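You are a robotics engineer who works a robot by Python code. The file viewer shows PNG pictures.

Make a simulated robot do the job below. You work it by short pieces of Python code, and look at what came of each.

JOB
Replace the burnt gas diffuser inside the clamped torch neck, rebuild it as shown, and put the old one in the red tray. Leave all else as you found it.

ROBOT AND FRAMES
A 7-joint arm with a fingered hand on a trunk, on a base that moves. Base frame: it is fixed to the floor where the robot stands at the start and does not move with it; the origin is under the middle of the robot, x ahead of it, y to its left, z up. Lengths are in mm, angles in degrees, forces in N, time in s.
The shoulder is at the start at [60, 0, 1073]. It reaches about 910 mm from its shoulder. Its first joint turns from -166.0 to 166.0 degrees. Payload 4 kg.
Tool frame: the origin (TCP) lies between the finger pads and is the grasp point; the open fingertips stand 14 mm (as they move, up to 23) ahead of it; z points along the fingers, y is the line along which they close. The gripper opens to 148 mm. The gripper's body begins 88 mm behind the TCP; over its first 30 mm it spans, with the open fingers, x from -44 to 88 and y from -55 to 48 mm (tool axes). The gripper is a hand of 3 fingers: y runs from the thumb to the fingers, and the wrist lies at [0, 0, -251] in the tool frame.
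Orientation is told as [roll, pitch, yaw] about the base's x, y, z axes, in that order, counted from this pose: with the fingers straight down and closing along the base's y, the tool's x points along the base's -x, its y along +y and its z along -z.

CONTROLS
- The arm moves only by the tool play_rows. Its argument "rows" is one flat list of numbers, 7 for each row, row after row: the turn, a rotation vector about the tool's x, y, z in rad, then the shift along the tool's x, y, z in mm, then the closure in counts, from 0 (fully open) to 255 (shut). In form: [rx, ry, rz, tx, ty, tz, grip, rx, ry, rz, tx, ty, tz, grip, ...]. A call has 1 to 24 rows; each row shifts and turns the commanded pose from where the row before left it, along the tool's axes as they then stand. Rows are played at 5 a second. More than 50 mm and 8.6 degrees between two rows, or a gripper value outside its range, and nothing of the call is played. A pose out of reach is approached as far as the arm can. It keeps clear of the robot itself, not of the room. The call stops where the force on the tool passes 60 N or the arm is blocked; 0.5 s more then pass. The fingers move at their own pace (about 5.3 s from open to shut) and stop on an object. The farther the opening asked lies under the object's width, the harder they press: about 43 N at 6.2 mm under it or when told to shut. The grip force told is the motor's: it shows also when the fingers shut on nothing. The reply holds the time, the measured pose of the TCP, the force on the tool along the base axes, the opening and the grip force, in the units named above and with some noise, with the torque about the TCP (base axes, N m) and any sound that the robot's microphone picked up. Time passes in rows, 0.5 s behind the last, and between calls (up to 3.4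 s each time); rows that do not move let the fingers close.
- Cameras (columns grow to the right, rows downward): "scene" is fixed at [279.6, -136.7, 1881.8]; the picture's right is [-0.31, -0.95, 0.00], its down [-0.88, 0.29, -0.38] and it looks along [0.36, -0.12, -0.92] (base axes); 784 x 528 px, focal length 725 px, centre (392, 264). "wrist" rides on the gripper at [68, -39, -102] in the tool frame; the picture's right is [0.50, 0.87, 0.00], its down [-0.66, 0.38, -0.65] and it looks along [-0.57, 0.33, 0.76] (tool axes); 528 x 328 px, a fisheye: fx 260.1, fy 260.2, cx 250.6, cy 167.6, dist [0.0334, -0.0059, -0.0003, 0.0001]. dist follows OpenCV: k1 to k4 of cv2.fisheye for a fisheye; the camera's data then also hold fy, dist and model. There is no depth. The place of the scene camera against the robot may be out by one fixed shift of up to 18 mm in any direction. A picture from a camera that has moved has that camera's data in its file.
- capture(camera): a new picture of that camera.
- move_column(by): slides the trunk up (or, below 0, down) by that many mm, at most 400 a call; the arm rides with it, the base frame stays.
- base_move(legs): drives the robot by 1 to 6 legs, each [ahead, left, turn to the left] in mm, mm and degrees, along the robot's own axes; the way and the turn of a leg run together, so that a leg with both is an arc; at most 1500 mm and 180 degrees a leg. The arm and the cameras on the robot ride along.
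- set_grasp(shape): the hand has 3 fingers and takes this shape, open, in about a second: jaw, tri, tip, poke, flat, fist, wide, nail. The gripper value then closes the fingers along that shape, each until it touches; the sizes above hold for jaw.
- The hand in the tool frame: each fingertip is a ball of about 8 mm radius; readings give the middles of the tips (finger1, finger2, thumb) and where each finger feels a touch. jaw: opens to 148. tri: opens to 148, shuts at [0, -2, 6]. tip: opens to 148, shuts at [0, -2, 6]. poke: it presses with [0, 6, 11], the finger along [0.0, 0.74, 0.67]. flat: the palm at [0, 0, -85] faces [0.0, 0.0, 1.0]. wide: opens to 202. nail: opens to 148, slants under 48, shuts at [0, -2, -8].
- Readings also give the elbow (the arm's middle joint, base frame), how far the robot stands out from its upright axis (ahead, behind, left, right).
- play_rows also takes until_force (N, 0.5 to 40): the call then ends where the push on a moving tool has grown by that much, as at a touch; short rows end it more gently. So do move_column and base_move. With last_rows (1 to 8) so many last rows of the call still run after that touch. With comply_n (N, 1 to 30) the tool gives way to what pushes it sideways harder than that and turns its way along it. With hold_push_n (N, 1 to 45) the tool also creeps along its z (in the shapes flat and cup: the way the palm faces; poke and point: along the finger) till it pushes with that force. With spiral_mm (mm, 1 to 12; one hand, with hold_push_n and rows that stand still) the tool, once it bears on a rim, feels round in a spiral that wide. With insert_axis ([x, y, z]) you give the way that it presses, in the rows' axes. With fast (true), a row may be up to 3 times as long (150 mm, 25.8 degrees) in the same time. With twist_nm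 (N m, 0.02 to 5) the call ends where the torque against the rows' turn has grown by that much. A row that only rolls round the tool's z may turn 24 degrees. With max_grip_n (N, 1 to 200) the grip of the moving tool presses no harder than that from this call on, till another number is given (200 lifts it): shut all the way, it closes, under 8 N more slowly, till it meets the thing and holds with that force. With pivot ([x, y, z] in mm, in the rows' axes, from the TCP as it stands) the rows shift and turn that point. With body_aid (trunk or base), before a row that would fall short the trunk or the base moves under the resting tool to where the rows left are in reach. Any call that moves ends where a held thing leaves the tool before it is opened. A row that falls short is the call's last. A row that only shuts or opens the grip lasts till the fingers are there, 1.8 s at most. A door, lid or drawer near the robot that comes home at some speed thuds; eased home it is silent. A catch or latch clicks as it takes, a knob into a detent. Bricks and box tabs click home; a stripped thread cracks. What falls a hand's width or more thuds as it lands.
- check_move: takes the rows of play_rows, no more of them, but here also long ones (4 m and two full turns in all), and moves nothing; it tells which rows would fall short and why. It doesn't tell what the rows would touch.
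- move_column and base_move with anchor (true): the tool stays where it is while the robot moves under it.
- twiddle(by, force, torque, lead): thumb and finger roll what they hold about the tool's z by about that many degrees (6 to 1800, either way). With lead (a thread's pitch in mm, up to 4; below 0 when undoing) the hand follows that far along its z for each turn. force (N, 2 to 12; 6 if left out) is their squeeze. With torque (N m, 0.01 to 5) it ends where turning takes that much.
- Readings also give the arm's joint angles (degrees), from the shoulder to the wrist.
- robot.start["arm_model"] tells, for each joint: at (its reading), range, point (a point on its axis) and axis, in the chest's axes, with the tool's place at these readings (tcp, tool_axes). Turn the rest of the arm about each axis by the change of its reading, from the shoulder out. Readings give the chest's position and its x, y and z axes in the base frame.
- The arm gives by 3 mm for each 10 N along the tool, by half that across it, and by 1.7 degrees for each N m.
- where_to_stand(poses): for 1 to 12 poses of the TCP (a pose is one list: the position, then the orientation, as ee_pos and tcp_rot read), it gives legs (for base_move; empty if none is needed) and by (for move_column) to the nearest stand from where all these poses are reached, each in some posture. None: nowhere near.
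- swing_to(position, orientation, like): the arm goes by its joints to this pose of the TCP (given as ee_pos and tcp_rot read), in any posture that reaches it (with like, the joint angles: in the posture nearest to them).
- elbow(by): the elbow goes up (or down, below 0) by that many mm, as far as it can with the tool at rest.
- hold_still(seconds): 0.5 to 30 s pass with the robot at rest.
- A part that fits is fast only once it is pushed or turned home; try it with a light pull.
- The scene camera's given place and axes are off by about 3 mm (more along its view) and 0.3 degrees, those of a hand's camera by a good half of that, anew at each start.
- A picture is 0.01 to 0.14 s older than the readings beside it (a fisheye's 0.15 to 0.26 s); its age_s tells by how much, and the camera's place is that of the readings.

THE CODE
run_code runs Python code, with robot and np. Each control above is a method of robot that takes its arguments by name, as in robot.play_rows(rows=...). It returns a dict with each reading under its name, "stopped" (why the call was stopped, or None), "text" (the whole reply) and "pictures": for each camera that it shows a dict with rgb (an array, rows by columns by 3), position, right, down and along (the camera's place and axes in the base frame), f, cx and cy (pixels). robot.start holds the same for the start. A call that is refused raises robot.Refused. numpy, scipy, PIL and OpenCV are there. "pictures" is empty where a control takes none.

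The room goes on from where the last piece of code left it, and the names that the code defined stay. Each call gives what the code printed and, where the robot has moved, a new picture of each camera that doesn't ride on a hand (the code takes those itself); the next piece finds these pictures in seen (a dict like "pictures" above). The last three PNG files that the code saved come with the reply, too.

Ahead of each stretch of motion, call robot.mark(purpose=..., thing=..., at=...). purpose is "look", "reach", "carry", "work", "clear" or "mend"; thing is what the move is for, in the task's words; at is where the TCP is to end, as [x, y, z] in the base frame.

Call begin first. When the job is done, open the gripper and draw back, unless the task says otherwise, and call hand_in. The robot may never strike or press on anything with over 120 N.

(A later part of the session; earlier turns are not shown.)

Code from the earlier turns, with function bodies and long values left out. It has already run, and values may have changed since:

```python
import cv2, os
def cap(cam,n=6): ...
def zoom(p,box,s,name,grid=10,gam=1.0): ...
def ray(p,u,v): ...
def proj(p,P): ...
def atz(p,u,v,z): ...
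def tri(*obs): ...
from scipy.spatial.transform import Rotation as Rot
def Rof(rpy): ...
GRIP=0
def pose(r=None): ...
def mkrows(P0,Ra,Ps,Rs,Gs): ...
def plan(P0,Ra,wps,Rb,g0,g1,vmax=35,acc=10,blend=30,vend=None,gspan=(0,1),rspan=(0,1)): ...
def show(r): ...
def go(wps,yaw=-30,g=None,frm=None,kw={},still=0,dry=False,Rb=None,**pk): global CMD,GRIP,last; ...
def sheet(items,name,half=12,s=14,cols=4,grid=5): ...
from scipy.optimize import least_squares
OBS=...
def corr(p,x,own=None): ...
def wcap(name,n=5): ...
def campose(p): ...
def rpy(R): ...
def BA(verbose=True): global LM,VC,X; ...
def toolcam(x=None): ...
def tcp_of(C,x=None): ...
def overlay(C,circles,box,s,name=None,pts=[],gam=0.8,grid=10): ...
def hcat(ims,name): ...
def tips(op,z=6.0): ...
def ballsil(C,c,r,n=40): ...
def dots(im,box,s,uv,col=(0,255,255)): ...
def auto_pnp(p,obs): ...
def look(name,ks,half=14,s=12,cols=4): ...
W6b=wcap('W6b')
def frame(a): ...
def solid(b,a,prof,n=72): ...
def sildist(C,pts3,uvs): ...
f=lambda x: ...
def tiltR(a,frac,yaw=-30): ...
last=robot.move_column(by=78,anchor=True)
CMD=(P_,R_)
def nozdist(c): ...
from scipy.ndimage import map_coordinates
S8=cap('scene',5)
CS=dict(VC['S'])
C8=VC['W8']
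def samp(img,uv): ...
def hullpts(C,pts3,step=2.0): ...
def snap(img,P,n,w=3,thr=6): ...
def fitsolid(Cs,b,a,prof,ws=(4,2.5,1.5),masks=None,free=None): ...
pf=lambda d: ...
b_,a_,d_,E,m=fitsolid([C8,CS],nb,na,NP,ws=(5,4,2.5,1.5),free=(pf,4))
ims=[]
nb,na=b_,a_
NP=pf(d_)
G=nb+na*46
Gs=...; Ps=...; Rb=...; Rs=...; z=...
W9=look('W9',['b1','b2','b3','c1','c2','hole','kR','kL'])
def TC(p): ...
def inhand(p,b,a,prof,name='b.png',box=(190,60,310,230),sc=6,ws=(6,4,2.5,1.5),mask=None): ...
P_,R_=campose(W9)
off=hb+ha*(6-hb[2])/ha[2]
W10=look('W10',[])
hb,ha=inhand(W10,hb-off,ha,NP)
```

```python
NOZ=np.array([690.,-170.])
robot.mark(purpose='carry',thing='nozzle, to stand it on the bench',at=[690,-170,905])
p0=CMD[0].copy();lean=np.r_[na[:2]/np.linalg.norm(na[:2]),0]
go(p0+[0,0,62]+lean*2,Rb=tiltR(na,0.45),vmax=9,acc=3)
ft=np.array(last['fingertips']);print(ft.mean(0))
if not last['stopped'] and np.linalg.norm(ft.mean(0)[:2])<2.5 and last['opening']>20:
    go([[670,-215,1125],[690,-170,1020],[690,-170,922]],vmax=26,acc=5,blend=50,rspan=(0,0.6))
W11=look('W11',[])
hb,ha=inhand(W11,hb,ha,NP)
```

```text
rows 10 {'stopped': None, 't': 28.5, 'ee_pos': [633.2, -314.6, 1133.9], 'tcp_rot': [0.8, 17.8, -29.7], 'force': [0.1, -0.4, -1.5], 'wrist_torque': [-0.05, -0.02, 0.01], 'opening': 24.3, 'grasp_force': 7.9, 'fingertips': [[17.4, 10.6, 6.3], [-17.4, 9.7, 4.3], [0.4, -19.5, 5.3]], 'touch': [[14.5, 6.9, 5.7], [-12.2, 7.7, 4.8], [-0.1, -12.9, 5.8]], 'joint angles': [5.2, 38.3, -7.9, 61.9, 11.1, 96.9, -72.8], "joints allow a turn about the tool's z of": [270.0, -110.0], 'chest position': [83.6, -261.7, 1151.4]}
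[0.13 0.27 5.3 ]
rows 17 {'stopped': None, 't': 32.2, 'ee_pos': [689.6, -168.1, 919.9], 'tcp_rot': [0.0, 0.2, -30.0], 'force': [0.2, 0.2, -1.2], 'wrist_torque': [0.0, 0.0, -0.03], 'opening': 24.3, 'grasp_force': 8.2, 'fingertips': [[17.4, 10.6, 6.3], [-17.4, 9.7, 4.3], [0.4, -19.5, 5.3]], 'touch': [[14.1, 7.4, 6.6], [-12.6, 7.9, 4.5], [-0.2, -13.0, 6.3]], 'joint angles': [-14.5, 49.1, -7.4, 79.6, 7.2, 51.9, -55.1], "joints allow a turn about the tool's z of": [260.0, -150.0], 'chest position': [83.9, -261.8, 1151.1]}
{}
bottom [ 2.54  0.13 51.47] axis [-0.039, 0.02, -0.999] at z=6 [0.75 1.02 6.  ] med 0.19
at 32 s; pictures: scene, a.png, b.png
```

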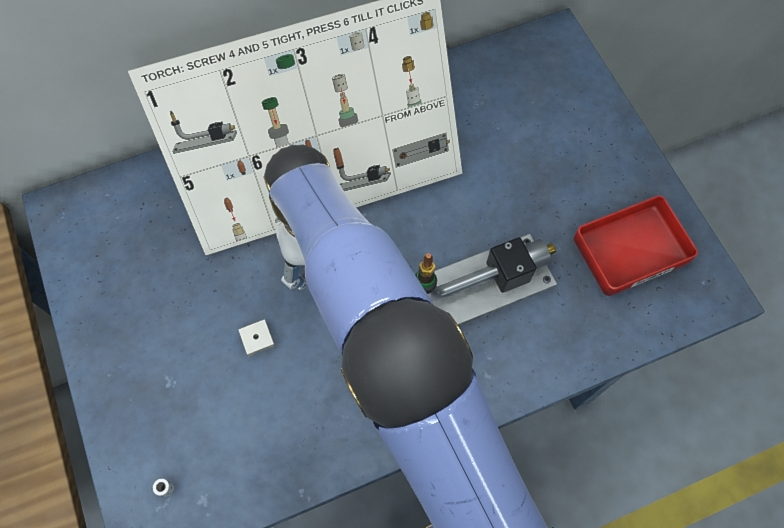

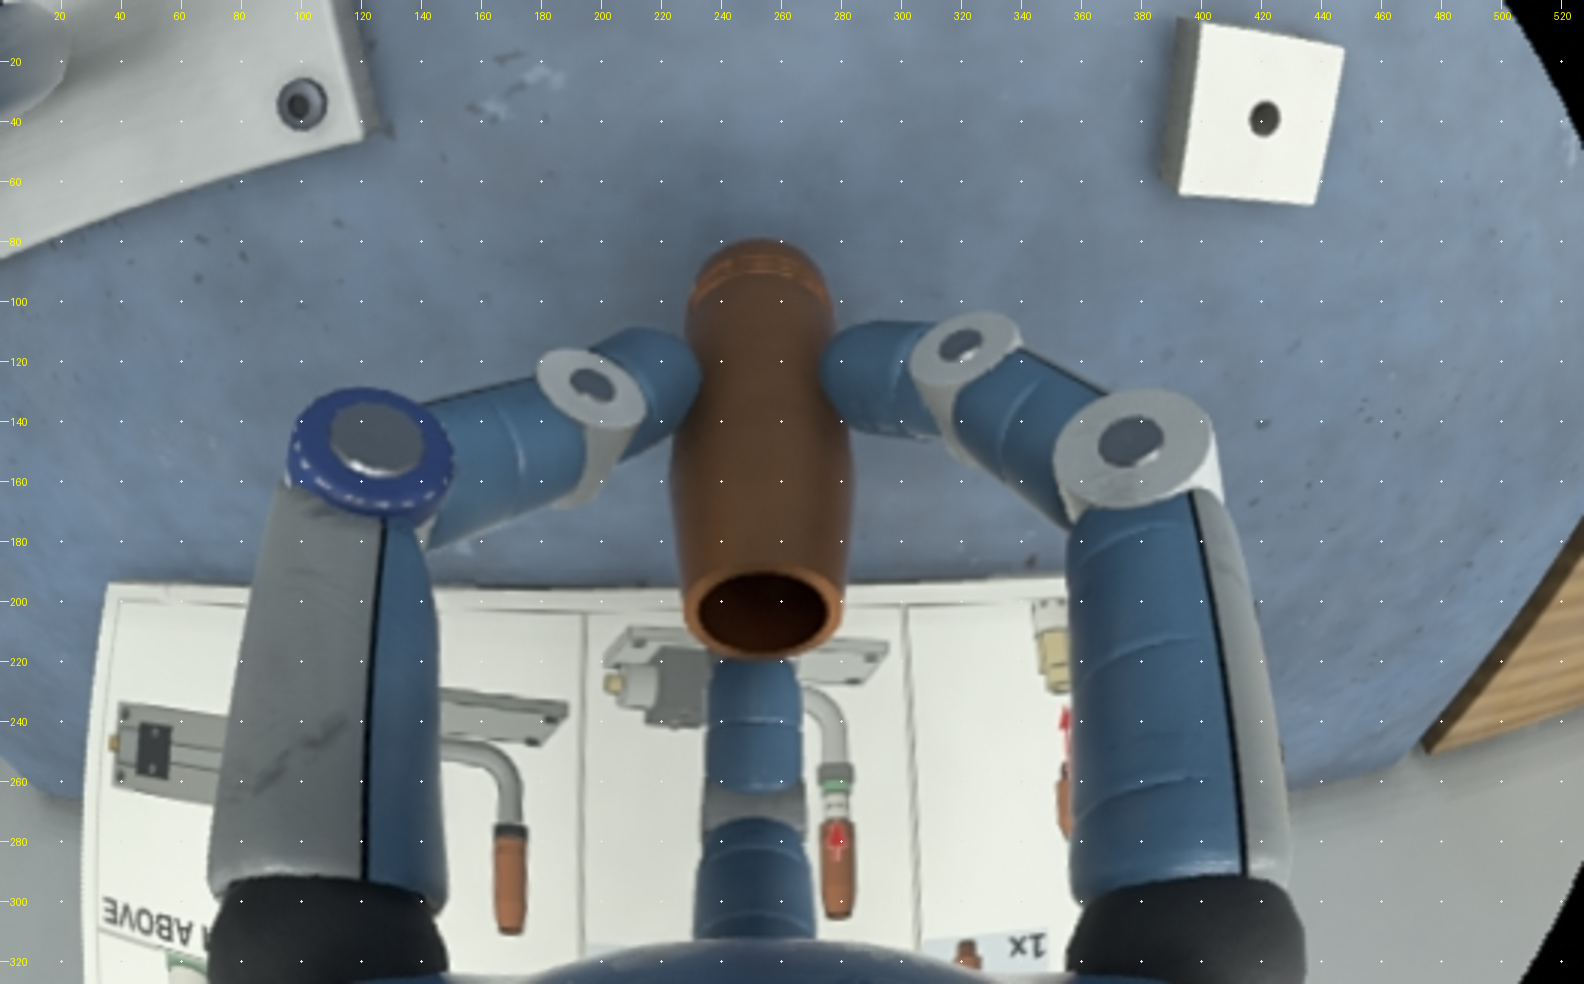

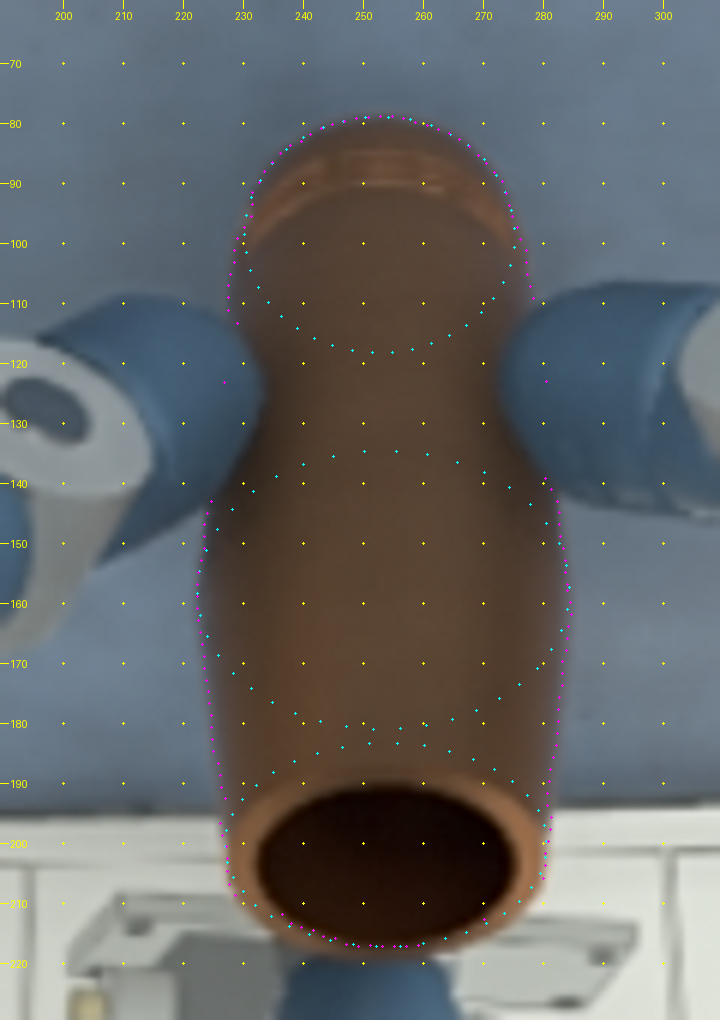

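```python
def fitparts(Cs,b,a,parts,ws=(5,3,2,1.5),masks=None,nfree=0,prior=None,name=None,boxes=None,sc=6,thr=6):
    # parts(d) -> list of profiles, each a convex solid of revolution whose outline is an edge in the picture
    x=np.r_[b,a[0]/a[2],a[1]/a[2],np.zeros(nfree)];sg=np.sign(a[2])
    mk=lambda x:[solid(x[:3],sg*np.array([x[3],x[4],1]),pr) for pr in parts(x[5:])]
    for w in ws:
        E=[]
        for j,C in enumerate(Cs):
            for i,so in enumerate(mk(x)):
                P,n=hullpts(C,so,1.5)
                if masks: k=masks(j,i,P,n);P=P[k];n=n[k]
                E.append((j,i,snap(C['rgb'],P,n,w=w,thr=thr) if len(P) else P))
        def f(x):
            so=mk(x);return np.concatenate([sildist(Cs[j],so[i],e) for j,i,e in E if len(e)]+([np.atleast_1d(prior(x))] if prior else []))
        npri=len(np.atleast_1d(prior(x))) if prior else 0
        def f2(x):
            r=f(x);k=len(r)-npri;r[:k]=np.sign(r[:k])*0.4*np.sqrt(np.log1p((r[:k]/0.4)**2));return r
        s=least_squares(f2,x,x_scale=[1,1,1,.01,.01]+[1]*nfree);x=s.x
    if name:
        ims=[]
        for j,(C,box) in enumerate(zip(Cs,boxes)):
            im=zoom(C,box,sc,None,gam=0.75)
            for pr in parts(x[5:]):dots(im,box,sc,proj(C,solid(x[:3],sg*np.array([x[3],x[4],1]),pr,36)))
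            for jj,i,e in E:
                if jj==j:dots(im,box,sc,e,(255,0,255))
            ims.append(im)
        hcat(ims,name)
    b=x[:3];a=frame(sg*np.array([x[3],x[4],1]))[2]
    print('bottom',b,'axis',np.round(a,3).tolist(),'free',x[5:],'med',np.median(np.abs(s.fun)).round(2))
    return b,a,x[5:]
nparts=lambda d:[NP,[(NP[2][0],8.9+d[0])]]
nmask=lambda j,i,P,n:(n[:,1]<0.4) if i==0 else np.ones(len(P),bool)
hb,ha,d=fitparts([TC(W11)],hb,ha+[-.01,.005,0],nparts,masks=nmask,nfree=1,name='b.png',boxes=[(190,60,310,230)])
def upright(ha,yaw=-30):
    R=Rof([0,0,yaw]);a=R@ha;ax=np.cross(a,[0,0,1]);return Rot.from_rotvec(ax).as_matrix()@R
Rb=upright(ha);print(rpy(Rb))
go([690,-170,900],Rb=Rb,vmax=2.5,acc=2,rspan=(0,0.4),kw=dict(until_force=2.5))
W12=look('W12',[])
```

```text
bottom [ 2.77 -0.06 50.94] axis [-0.055, 0.03, -0.998] free [-0.02] med 0.11
[  1.73  -3.17 -30.05]
rows 10 {'stopped': "stopped in row 10: the force on the tool changed by as much as was asked; the commanded pose now lies on the row's line, as far along as the tool got", 't': 35.0, 'ee_pos': [690.0, -167.8, 901.8], 'tcp_rot': [1.4, -2.7, -30.0], 'force': [-0.6, 0.2, -0.2], 'wrist_torque': [-0.01, -0.01, 0.0], 'opening': 24.5, 'grasp_force': 8.1, 'fingertips': [[17.4, 10.6, 6.3], [-17.4, 9.7, 4.3], [0.4, -19.5, 5.3]], 'touch': [[14.0, 8.2, 5.6], [-11.7, 7.2, 5.4], [-0.4, -13.0, 5.9]], 'joint angles': [-15.1, 49.1, -7.3, 83.9, 7.0, 44.4, -54.8], "joints allow a turn about the tool's z of": [260.0, -160.0], 'chest position': [83.8, -261.7, 1151.0], 'stopped in row 10': "the force on the tool changed by as much as was asked; the commanded pose now lies on the row's line, as far along as the tool got"}
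{}
at 35 s; pictures: scene, b.png, a.png
```

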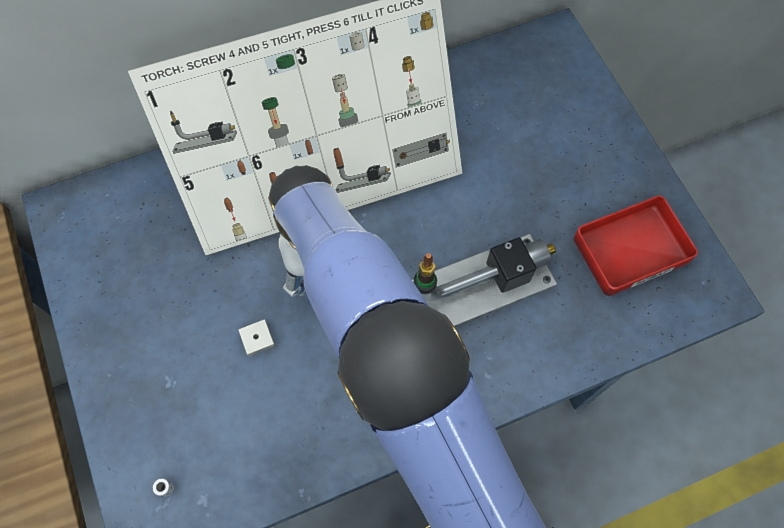

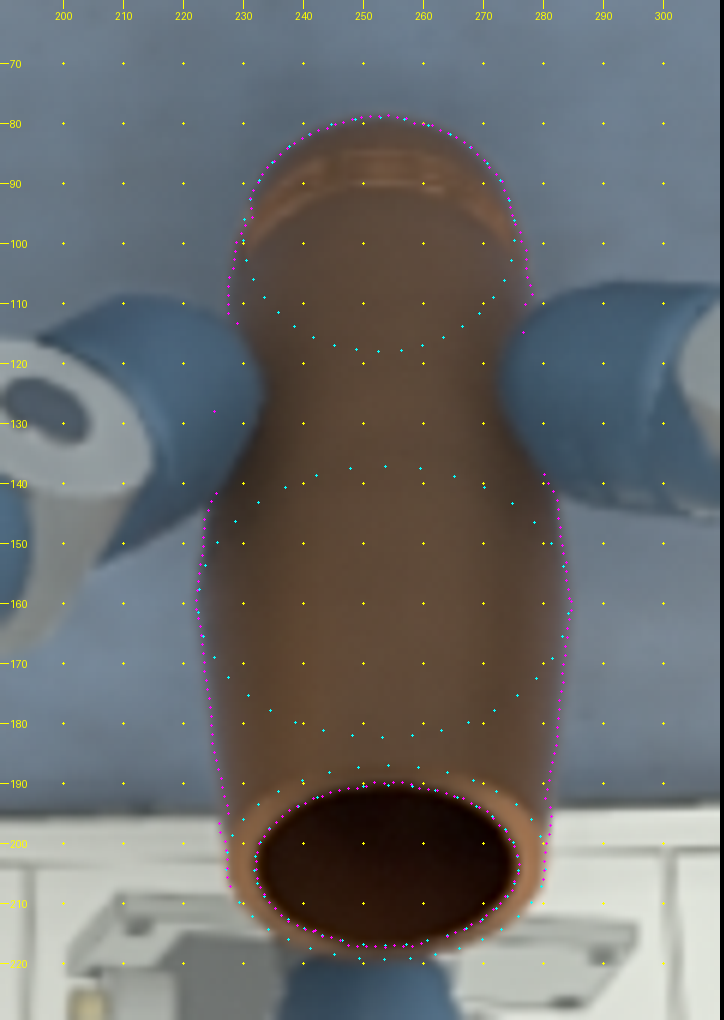

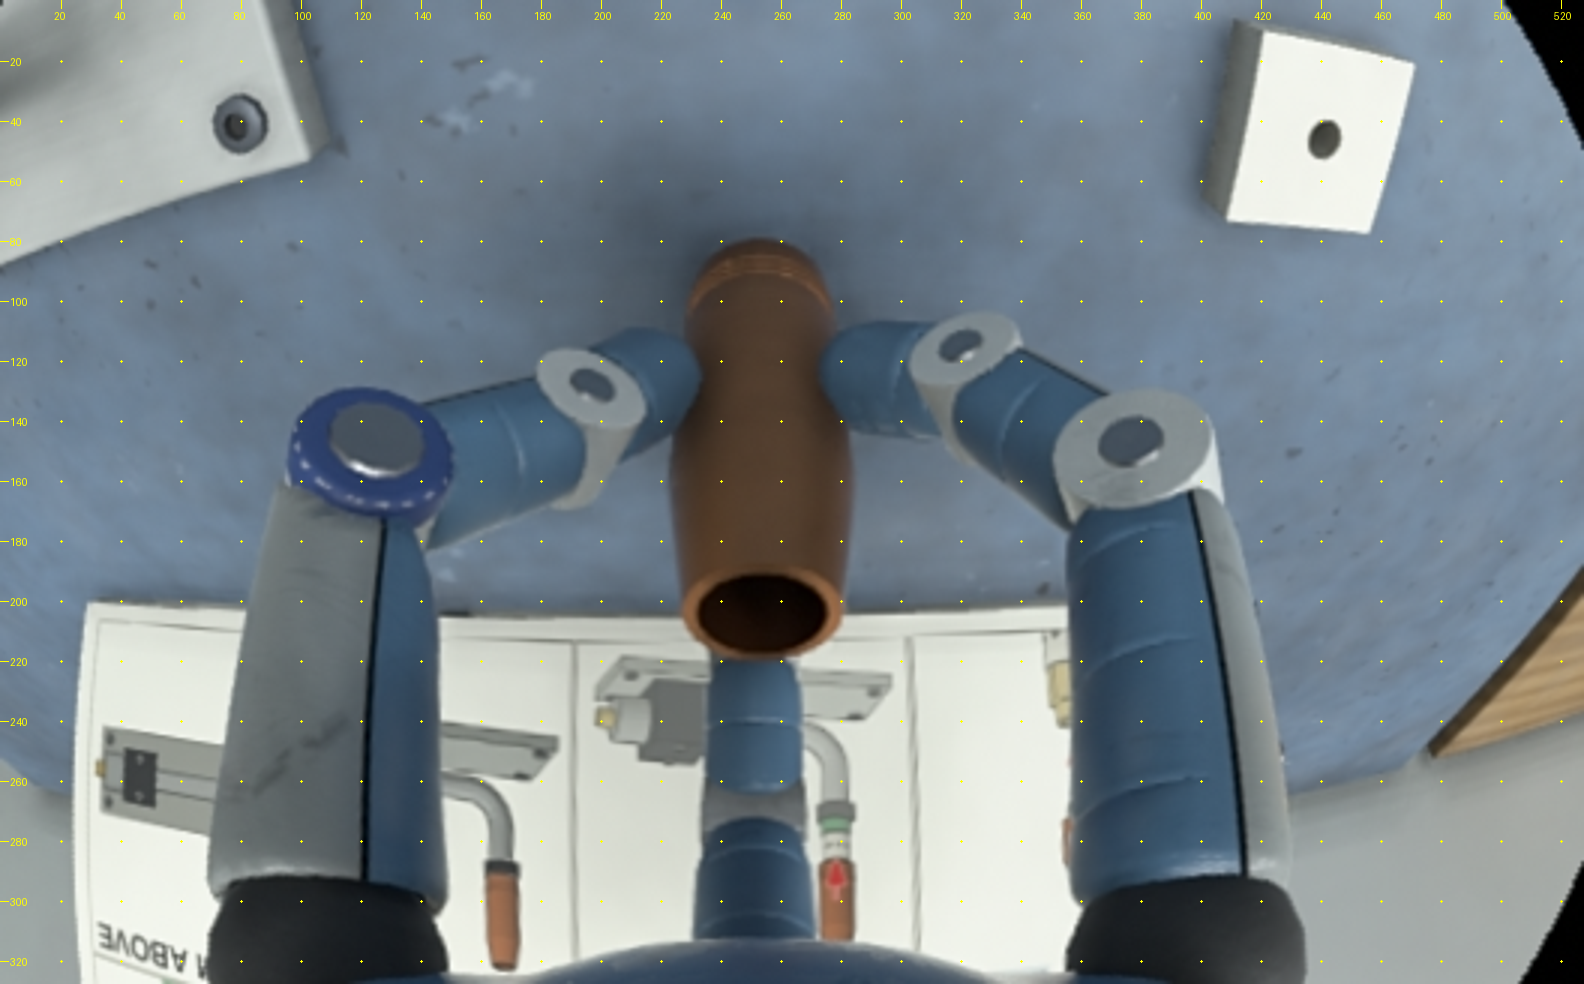

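```python
S12=cap('scene',6)
robot.mark(purpose='clear',thing='nozzle standing on the bench',at=[690,-168,975])
p0=CMD[0].copy();Rk=CMD[1]
def grip(g,n=3,**kw):
    global last,GRIP
    last=robot.play_rows(rows=[0,0,0,0,0,0,g]*n,**kw);GRIP=g;show(last);return last
grip(178,1)
W13=wcap('W13')
assert last['opening']>38
go([p0[0],p0[1],975],vmax=20,acc=6)
W14=wcap('W14')
N=LM['tip'].copy()
robot.mark(purpose='reach',thing='contact tip',at=[N[0],N[1],1045])
go([[675,-190,1075],[625,-268,1095],[N[0],N[1],1080]],g=205,vmax=26,acc=6,blend=45)
W15=look('W15',['b1','b2','b3','c1','c2','tip','hole','kR'])
zoom(S12,(400,240,455,305),14,'c.png',gam=0.8)
```

```text
{'stopped': None, 't': 36.3, 'ee_pos': [690.1, -167.7, 901.5], 'tcp_rot': [1.4, -2.7, -30.0], 'force': [-0.4, -0.7, 0.1], 'mean force': [-0.19, -0.1, -0.11], 'wrist_torque': [-0.02, 0.0, 0.01], 'opening': 44.1, 'grasp_force': 0.1, 'fingertips': [[26.1, 14.9, 6.4], [-25.9, 15.0, 6.1], [-0.4, -29.8, 5.2]], 'joint angles': [-15.1, 49.1, -7.3, 83.9, 7.0, 44.4, -54.8], "joints allow a turn about the tool's z of": [260.0, -160.0], 'chest position': [83.8, -261.7, 1151.1]}
rows 7 {'stopped': None, 't': 38.0, 'ee_pos': [690.3, -167.4, 974.9], 'tcp_rot': [0.8, -0.3, -30.0], 'force': [-0.8, 0.0, 0.4], 'wrist_torque': [0.0, -0.02, -0.02], 'opening': 44.8, 'grasp_force': 0.0, 'fingertips': [[26.1, 14.9, 6.4], [-25.9, 15.0, 6.1], [-0.4, -29.8, 5.2]], 'joint angles': [-14.4, 43.9, -7.1, 79.0, 6.3, 56.8, -54.4], "joints allow a turn about the tool's z of": [260.0, -150.0], 'chest position': [83.8, -261.8, 1151.1]}
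rows 13 {'stopped': None, 't': 41.0, 'ee_pos': [605.3, -297.5, 1077.9], 'tcp_rot': [0.8, -0.3, -30.0], 'force': [0.9, 1.1, -0.2], 'wrist_torque': [0.01, 0.0, -0.01], 'opening': 28.6, 'grasp_force': 0.1, 'fingertips': [[20.2, 11.5, 5.6], [-20.2, 12.6, 6.4], [0.0, -21.7, 6.5]], 'joint angles': [-2.9, 21.7, -9.4, 97.0, 4.5, 61.1, -68.2], "joints allow a turn about the tool's z of": [280.0, -110.0], 'chest position': [83.7, -261.8, 1151.1]}
{'b1': array([272.77,  15.23]), 'b2': array([274.99,  67.7 ]), 'b3': array([101.49,  42.42]), 'c1': array([117.74,  59.29]), 'c2': array([127.6,  90.6]), 'tip': array([253.55, 126.95]), 'hole': array([419.52,  79.16]), 'kR': array([169.29, 163.01])}
at 41 s; pictures: scene, a.png, b.png, c.png
```

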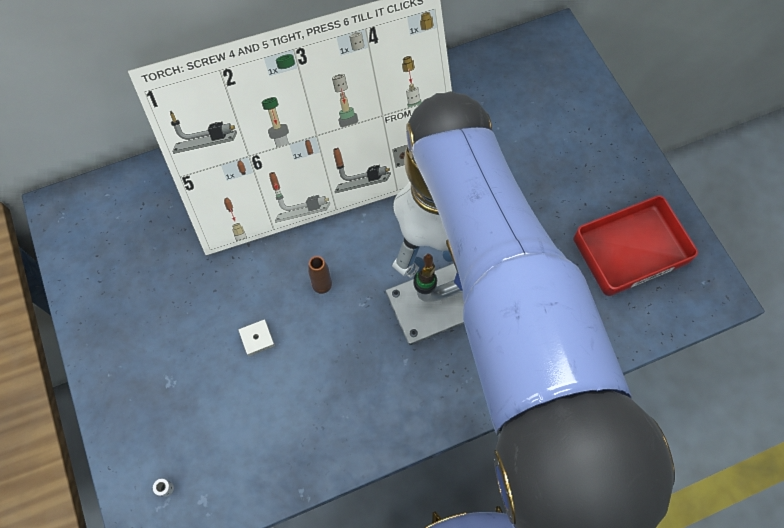

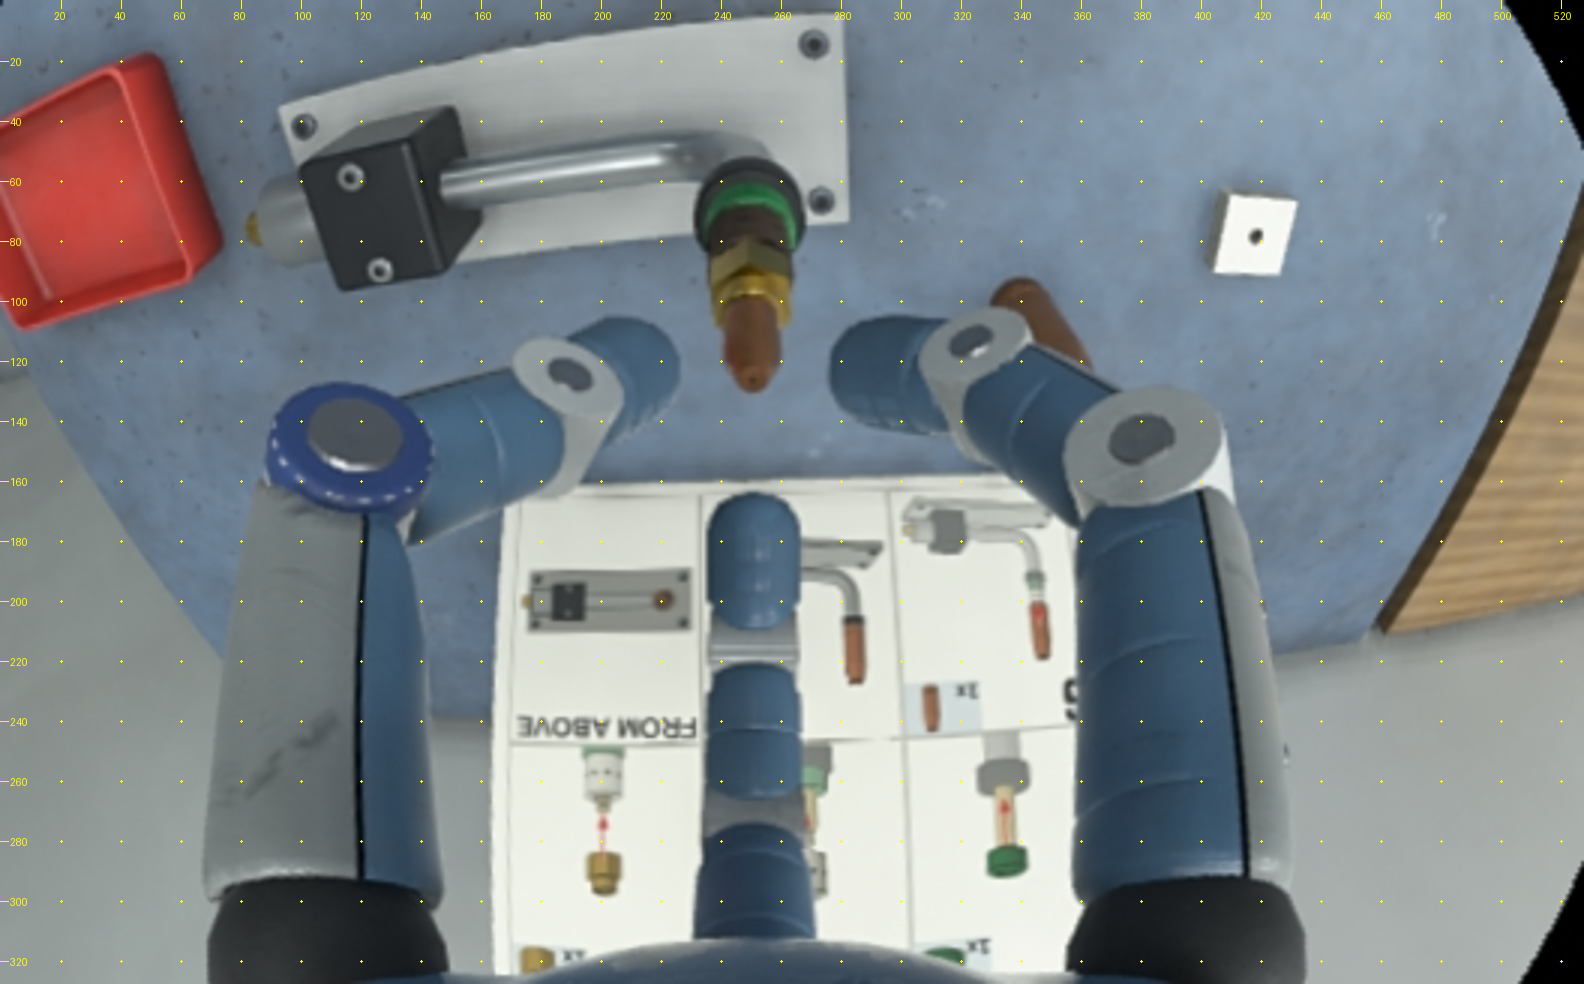

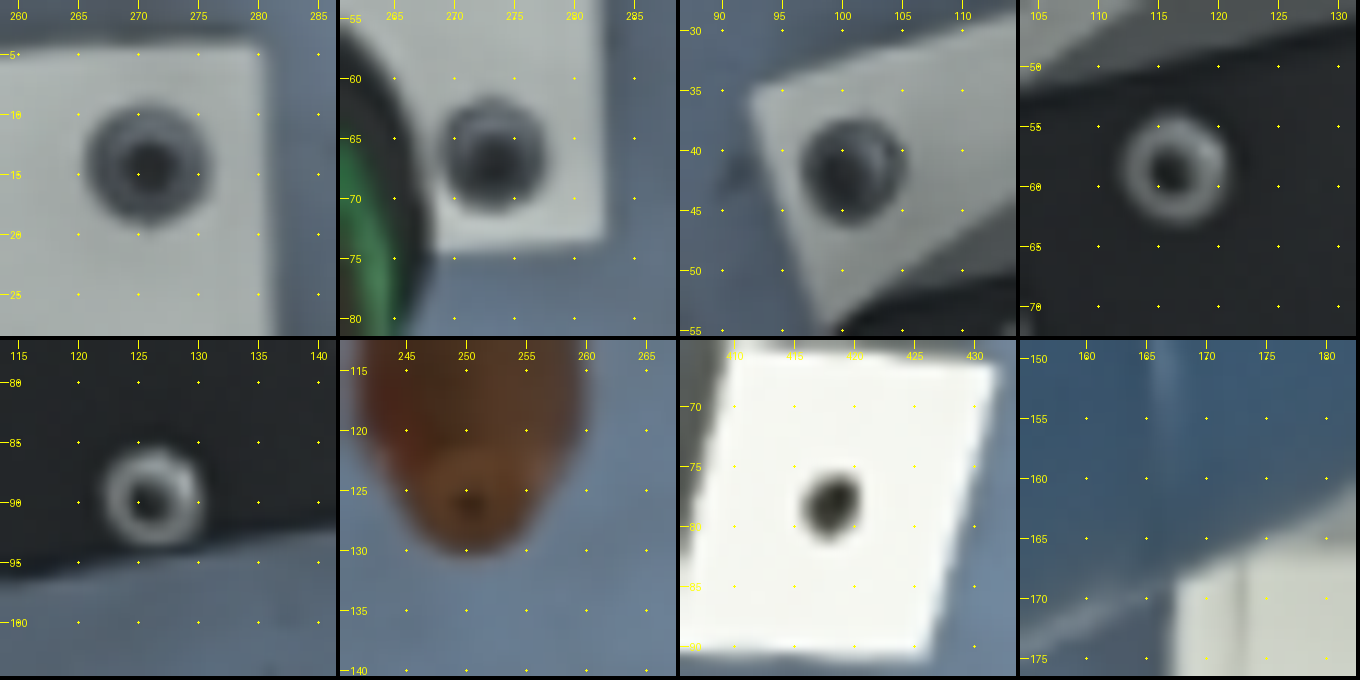

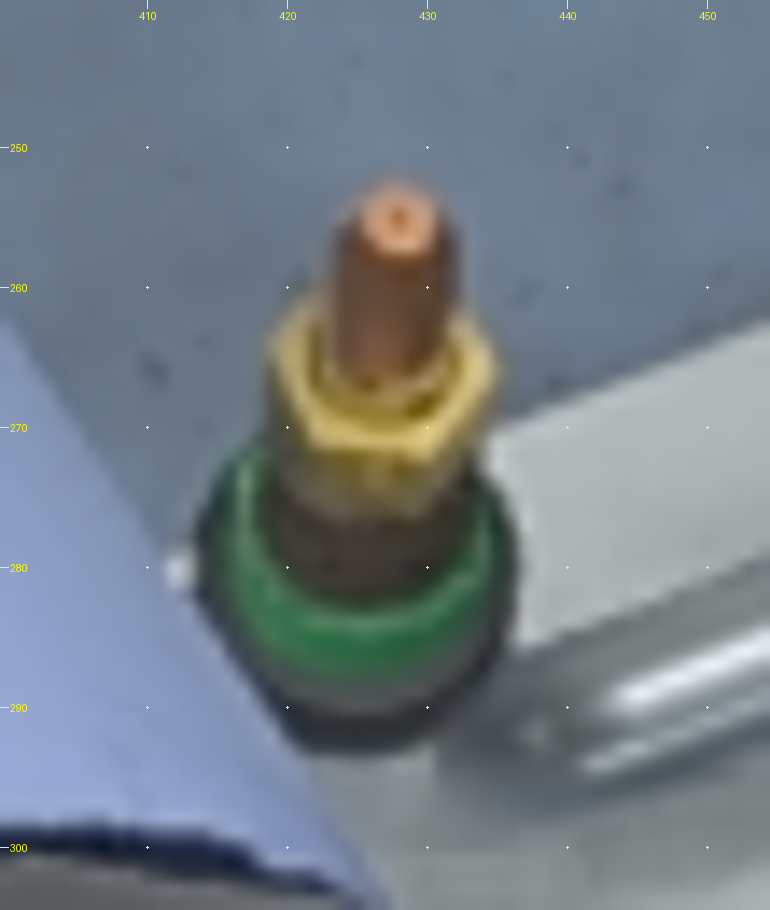

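```python
OBS['W15']={'b1':(271.0,14.4),'b2':(273.3,67.1),'b3':(100.0,42.2),'c1':(116.0,58.8),'c2':(126.0,90.0),'tip':(250.5,126.1),'hole':(418.1,78.3)}
BA()
N=LM['tip'].copy();C=VC['W15'];CS=dict(VC['S']);CS['rgb']=S12['rgb']
A=lambda z:np.array([N[0],N[1],z])
cs=[(A(1054),3.2),(A(1046),5.5),(A(1025),5.5),(A(1025),7.5),(A(1016),7.5),(A(1016),10.5),(A(1002),10.5),(A(981),10.5),(A(981),12.5),(A(971),12.5),(A(971),15.5)]
hcat([overlay(C,cs,(222,45,278,135),11,gam=0.7),overlay(C,[],(222,45,278,135),11,gam=0.7)],'a.png')
sheet([(p,*proj(corr(p,X),LM[k])) for p in (W11,W12,W14) for k in('b2','hole','kR')],'b.png',half=16,s=11,cols=3)
im=zoom(W6b,(175,140,400,320),6,None,grid=0).rotate(180);im.save('c.png')
```

```text
cost 29.82570933621914 dof 133 scene [ 4.73 -4.61 16.54 -0.07  0.19  0.07] wrist [-0.38  0.44  1.43 -0.2   0.13 -0.02] [0.37 0.35 0.53 0.1  0.1  0.1 ]
b1 [ 571.31 -272.14  866.98] [0.7  0.63 1.02]
b2 [ 636.93 -267.04  866.97] [0.8  0.65 1.02]
b3 [ 588.2  -486.74  866.99] [0.75 0.72 1.02]
c1 [ 598.29 -437.89  923.5 ] [0.67 0.61 0.93]
c2 [ 636.08 -434.99  923.49] [0.72 0.62 0.93]
hole [637.01 -54.97 863.64] [0.95 1.1  1.15]
kL [787.98 -12.73 856.11] [1.37 1.29 1.28]
kR [ 800.24 -432.92  856.11] [1.18 0.83 1.28]
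new [472.55 113.11 874.38] [1.05 1.56 1.4 ]
ntop [ 605.84 -297.19 1055.4 ] [0.87 0.5  1.09]
tip [ 605.75 -297.18 1053.88] [0.8  0.48 0.9 ]
W0 [ 0.09  0.01  0.02  0.01 -0.06  0.05] maxres 0.34
W1 [-0.32  0.23 -0.02  0.14 -0.03  0.11] maxres 0.35
W2 [-1.12  0.14 -0.19 -0.09  0.12 -0.05] maxres 0.3
W3 [ 1.17 -1.05  1.05 -0.05 -0.05 -0.02] maxres 0.24
W4 [-0.67 -0.62 -0.74  0.13  0.03  0.04] maxres 0.17
W5 [-0.18 -0.18  0.8  -0.04  0.06 -0.  ] maxres 0.27
W6 [-0.03  0.03 -0.36 -0.   -0.01 -0.03] maxres 0.1
W8 [ 0.85  0.31 -0.55 -0.08 -0.04 -0.05] maxres 0.24
W15 [ 0.21  1.22  0.2   0.1  -0.08  0.03] maxres 0.11
at 41 s; pictures: a.png, b.png, c.png
```

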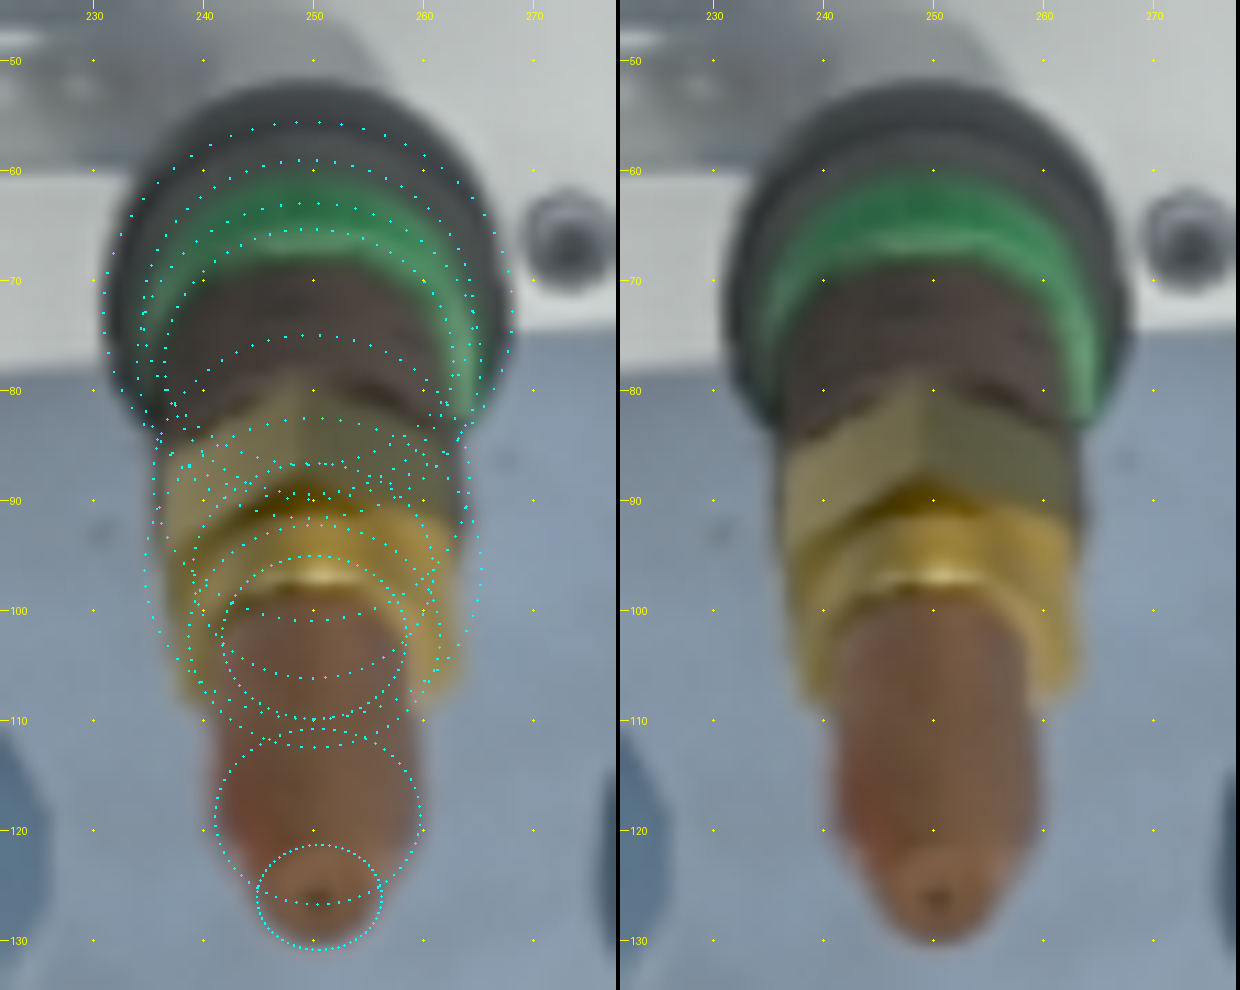

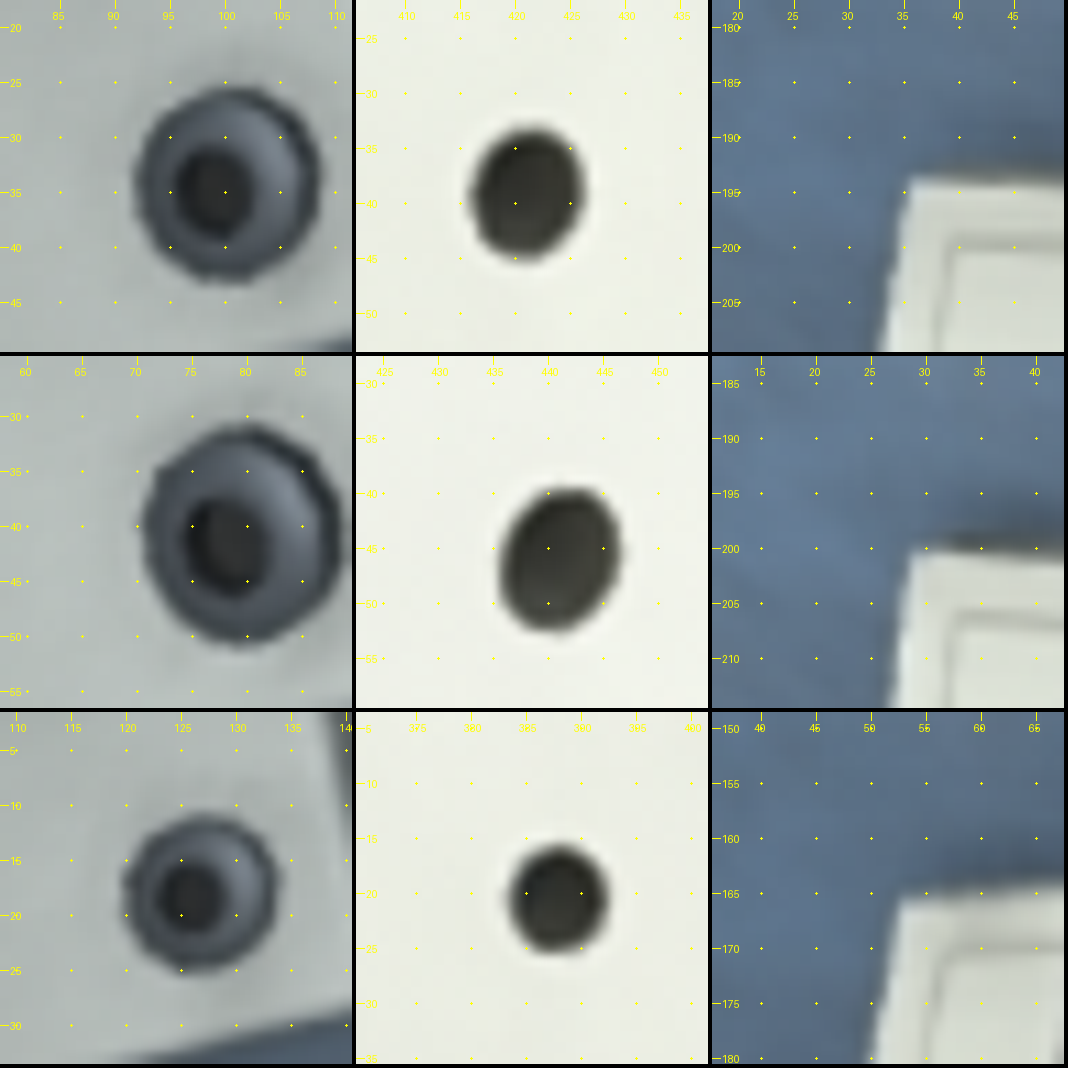

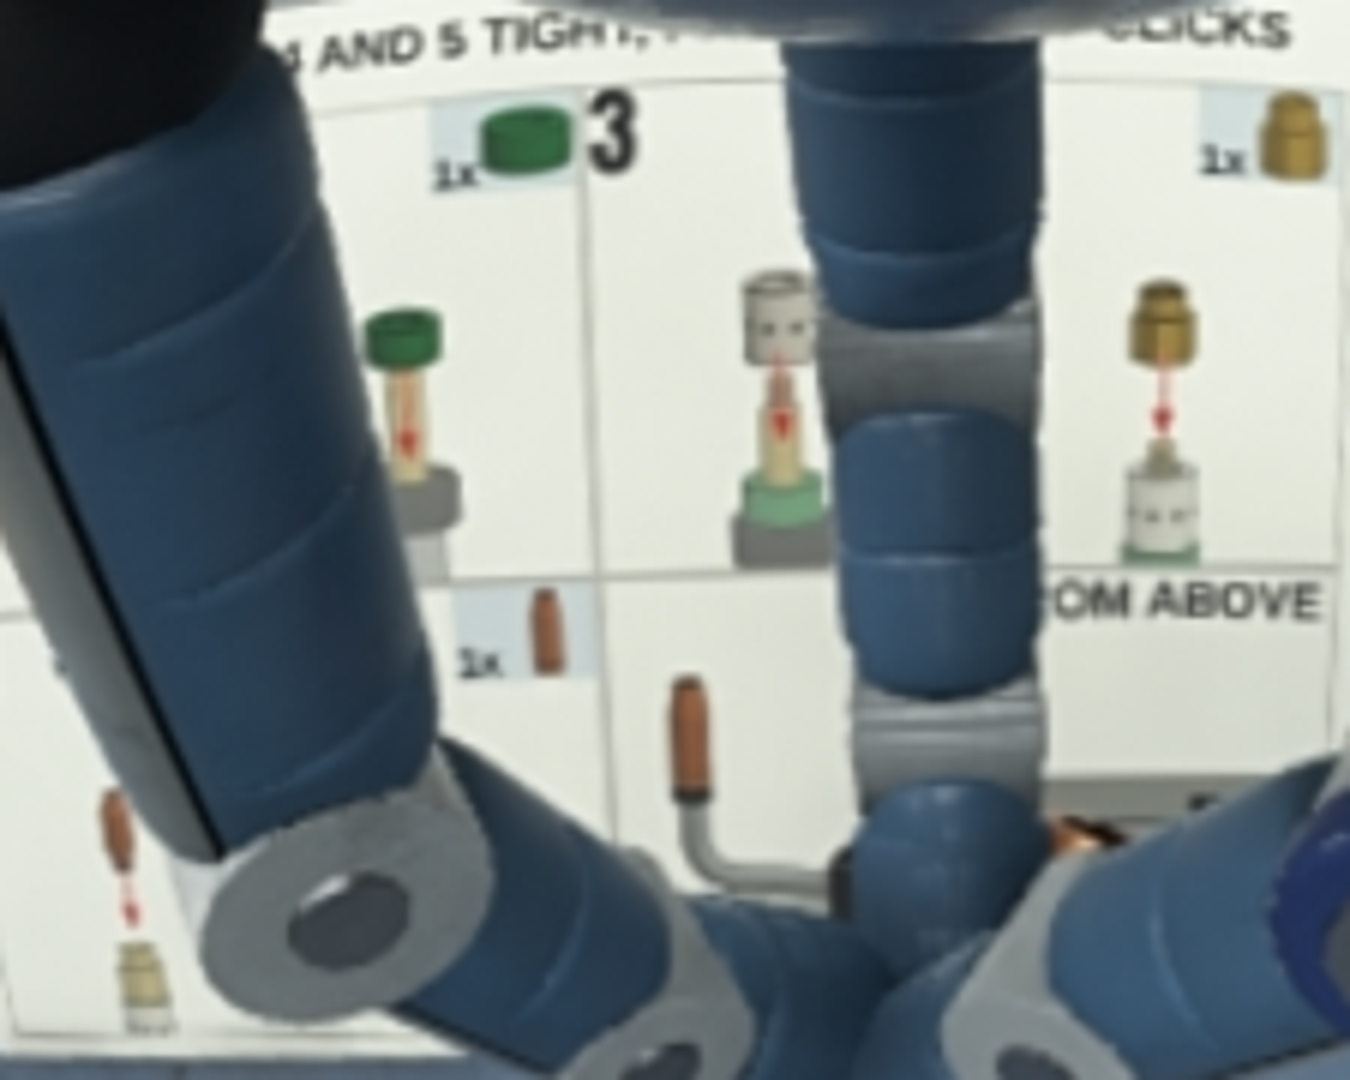

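```python
OBS['W11']={'b2':(98.9,35.2),'hole':(421.1,39.1),'kR':(35.3,193.6)}
OBS['W12']={'b2':(78.0,41.9),'hole':(441.0,46.0),'kR':(28.4,200.0)}
OBS['W14']={'b2':(125.8,18.5),'hole':(387.9,20.5),'kR':(52.5,165.3)}
BA()
N=LM['tip'].copy();P_,R_=tcp_of(VC['W15']);print(P_,rpy(R_))
go([N[0],N[1],N[2]-8],frm=(P_,R_),g=222,vmax=10,acc=4)
W16=look('W16',['b1','b2','b3','c1','c2','tip','hole','kR'])
```

```text
cost 34.62419233758618 dof 151 scene [ 5.34 -4.85 14.64 -0.07  0.12  0.11] wrist [-0.51  0.36  1.39 -0.24  0.18  0.02] [0.34 0.34 0.52 0.09 0.08 0.09]
b1 [ 571.8  -271.51  866.01] [0.57 0.48 0.77]
b2 [ 637.69 -266.36  865.99] [0.59 0.47 0.77]
b3 [ 588.67 -486.61  866.02] [0.67 0.62 0.77]
c1 [ 598.72 -437.7   922.82] [0.59 0.53 0.78]
c2 [ 636.6  -434.81  922.81] [0.62 0.54 0.79]
hole [637.66 -53.71 863.15] [0.7  0.8  0.92]
kL [789.08 -11.4  855.58] [1.04 0.95 0.98]
kR [ 800.98 -432.6   855.58] [0.86 0.67 0.98]
new [472.8  114.75 874.01] [0.9  1.21 1.25]
ntop [ 606.31 -296.91 1055.04] [0.81 0.44 1.05]
tip [ 606.2  -296.89 1053.55] [0.73 0.43 0.85]
W0 [-0.14  0.02  0.02  0.03 -0.04  0.06] maxres 0.39
W1 [-0.52  0.03 -0.13  0.12 -0.03  0.11] maxres 0.35
W2 [-1.07  0.22 -0.24 -0.09  0.12 -0.05] maxres 0.33
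W3 [ 1.38 -0.83  1.09 -0.04 -0.06 -0.03] maxres 0.24
W4 [-0.46 -0.31 -0.86  0.14  0.01  0.04] maxres 0.18
W5 [ 0.02  0.12  0.67 -0.03  0.05 -0.01] maxres 0.24
W6 [ 0.09  0.17 -0.28  0.02 -0.03 -0.03] maxres 0.12
W8 [ 1.17  0.35 -0.59 -0.07 -0.06 -0.03] maxres 0.23
W15 [ 0.4   1.45  0.21  0.11 -0.09  0.02] maxres 0.12
W11 [-0.43  0.13  1.46  0.06  0.04 -0.01] maxres 0.1
W12 [-0.4  -1.01 -0.16 -0.02  0.05 -0.02] maxres 0.08
W14 [ 0.19 -0.17 -0.78 -0.09 -0.05  0.02] maxres 0.13
[ 604.6  -297.04 1077.91] [  0.75  -0.23 -30.03]
rows 6 {'stopped': None, 't': 42.5, 'ee_pos': [606.2, -298.2, 1046.2], 'tcp_rot': [-0.5, 0.1, -30.0], 'force': [0.8, -0.4, 0.0], 'wrist_torque': [-0.03, 0.03, 0.02], 'opening': 20.1, 'grasp_force': 0.1, 'fingertips': [[16.4, 9.9, 6.3], [-15.0, 9.3, 5.7], [-0.3, -17.6, 6.6]], 'joint angles': [-3.2, 24.7, -9.2, 98.4, 4.0, 57.5, -67.6], "joints allow a turn about the tool's z of": [280.0, -150.0], 'chest position': [83.7, -261.6, 1151.1]}
{'b1': array([276.36,  18.86]), 'b2': array([278.42,  76.38]), 'b3': array([92.06, 48.06]), 'c1': array([106.21,  67.31]), 'c2': array([117.57, 101.15]), 'tip': array([250.93, 155.96]), 'hole': array([432.75,  89.47]), 'kR': array([165.72, 175.28])}
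at 43 s; pictures: scene, a.png, b.png
```

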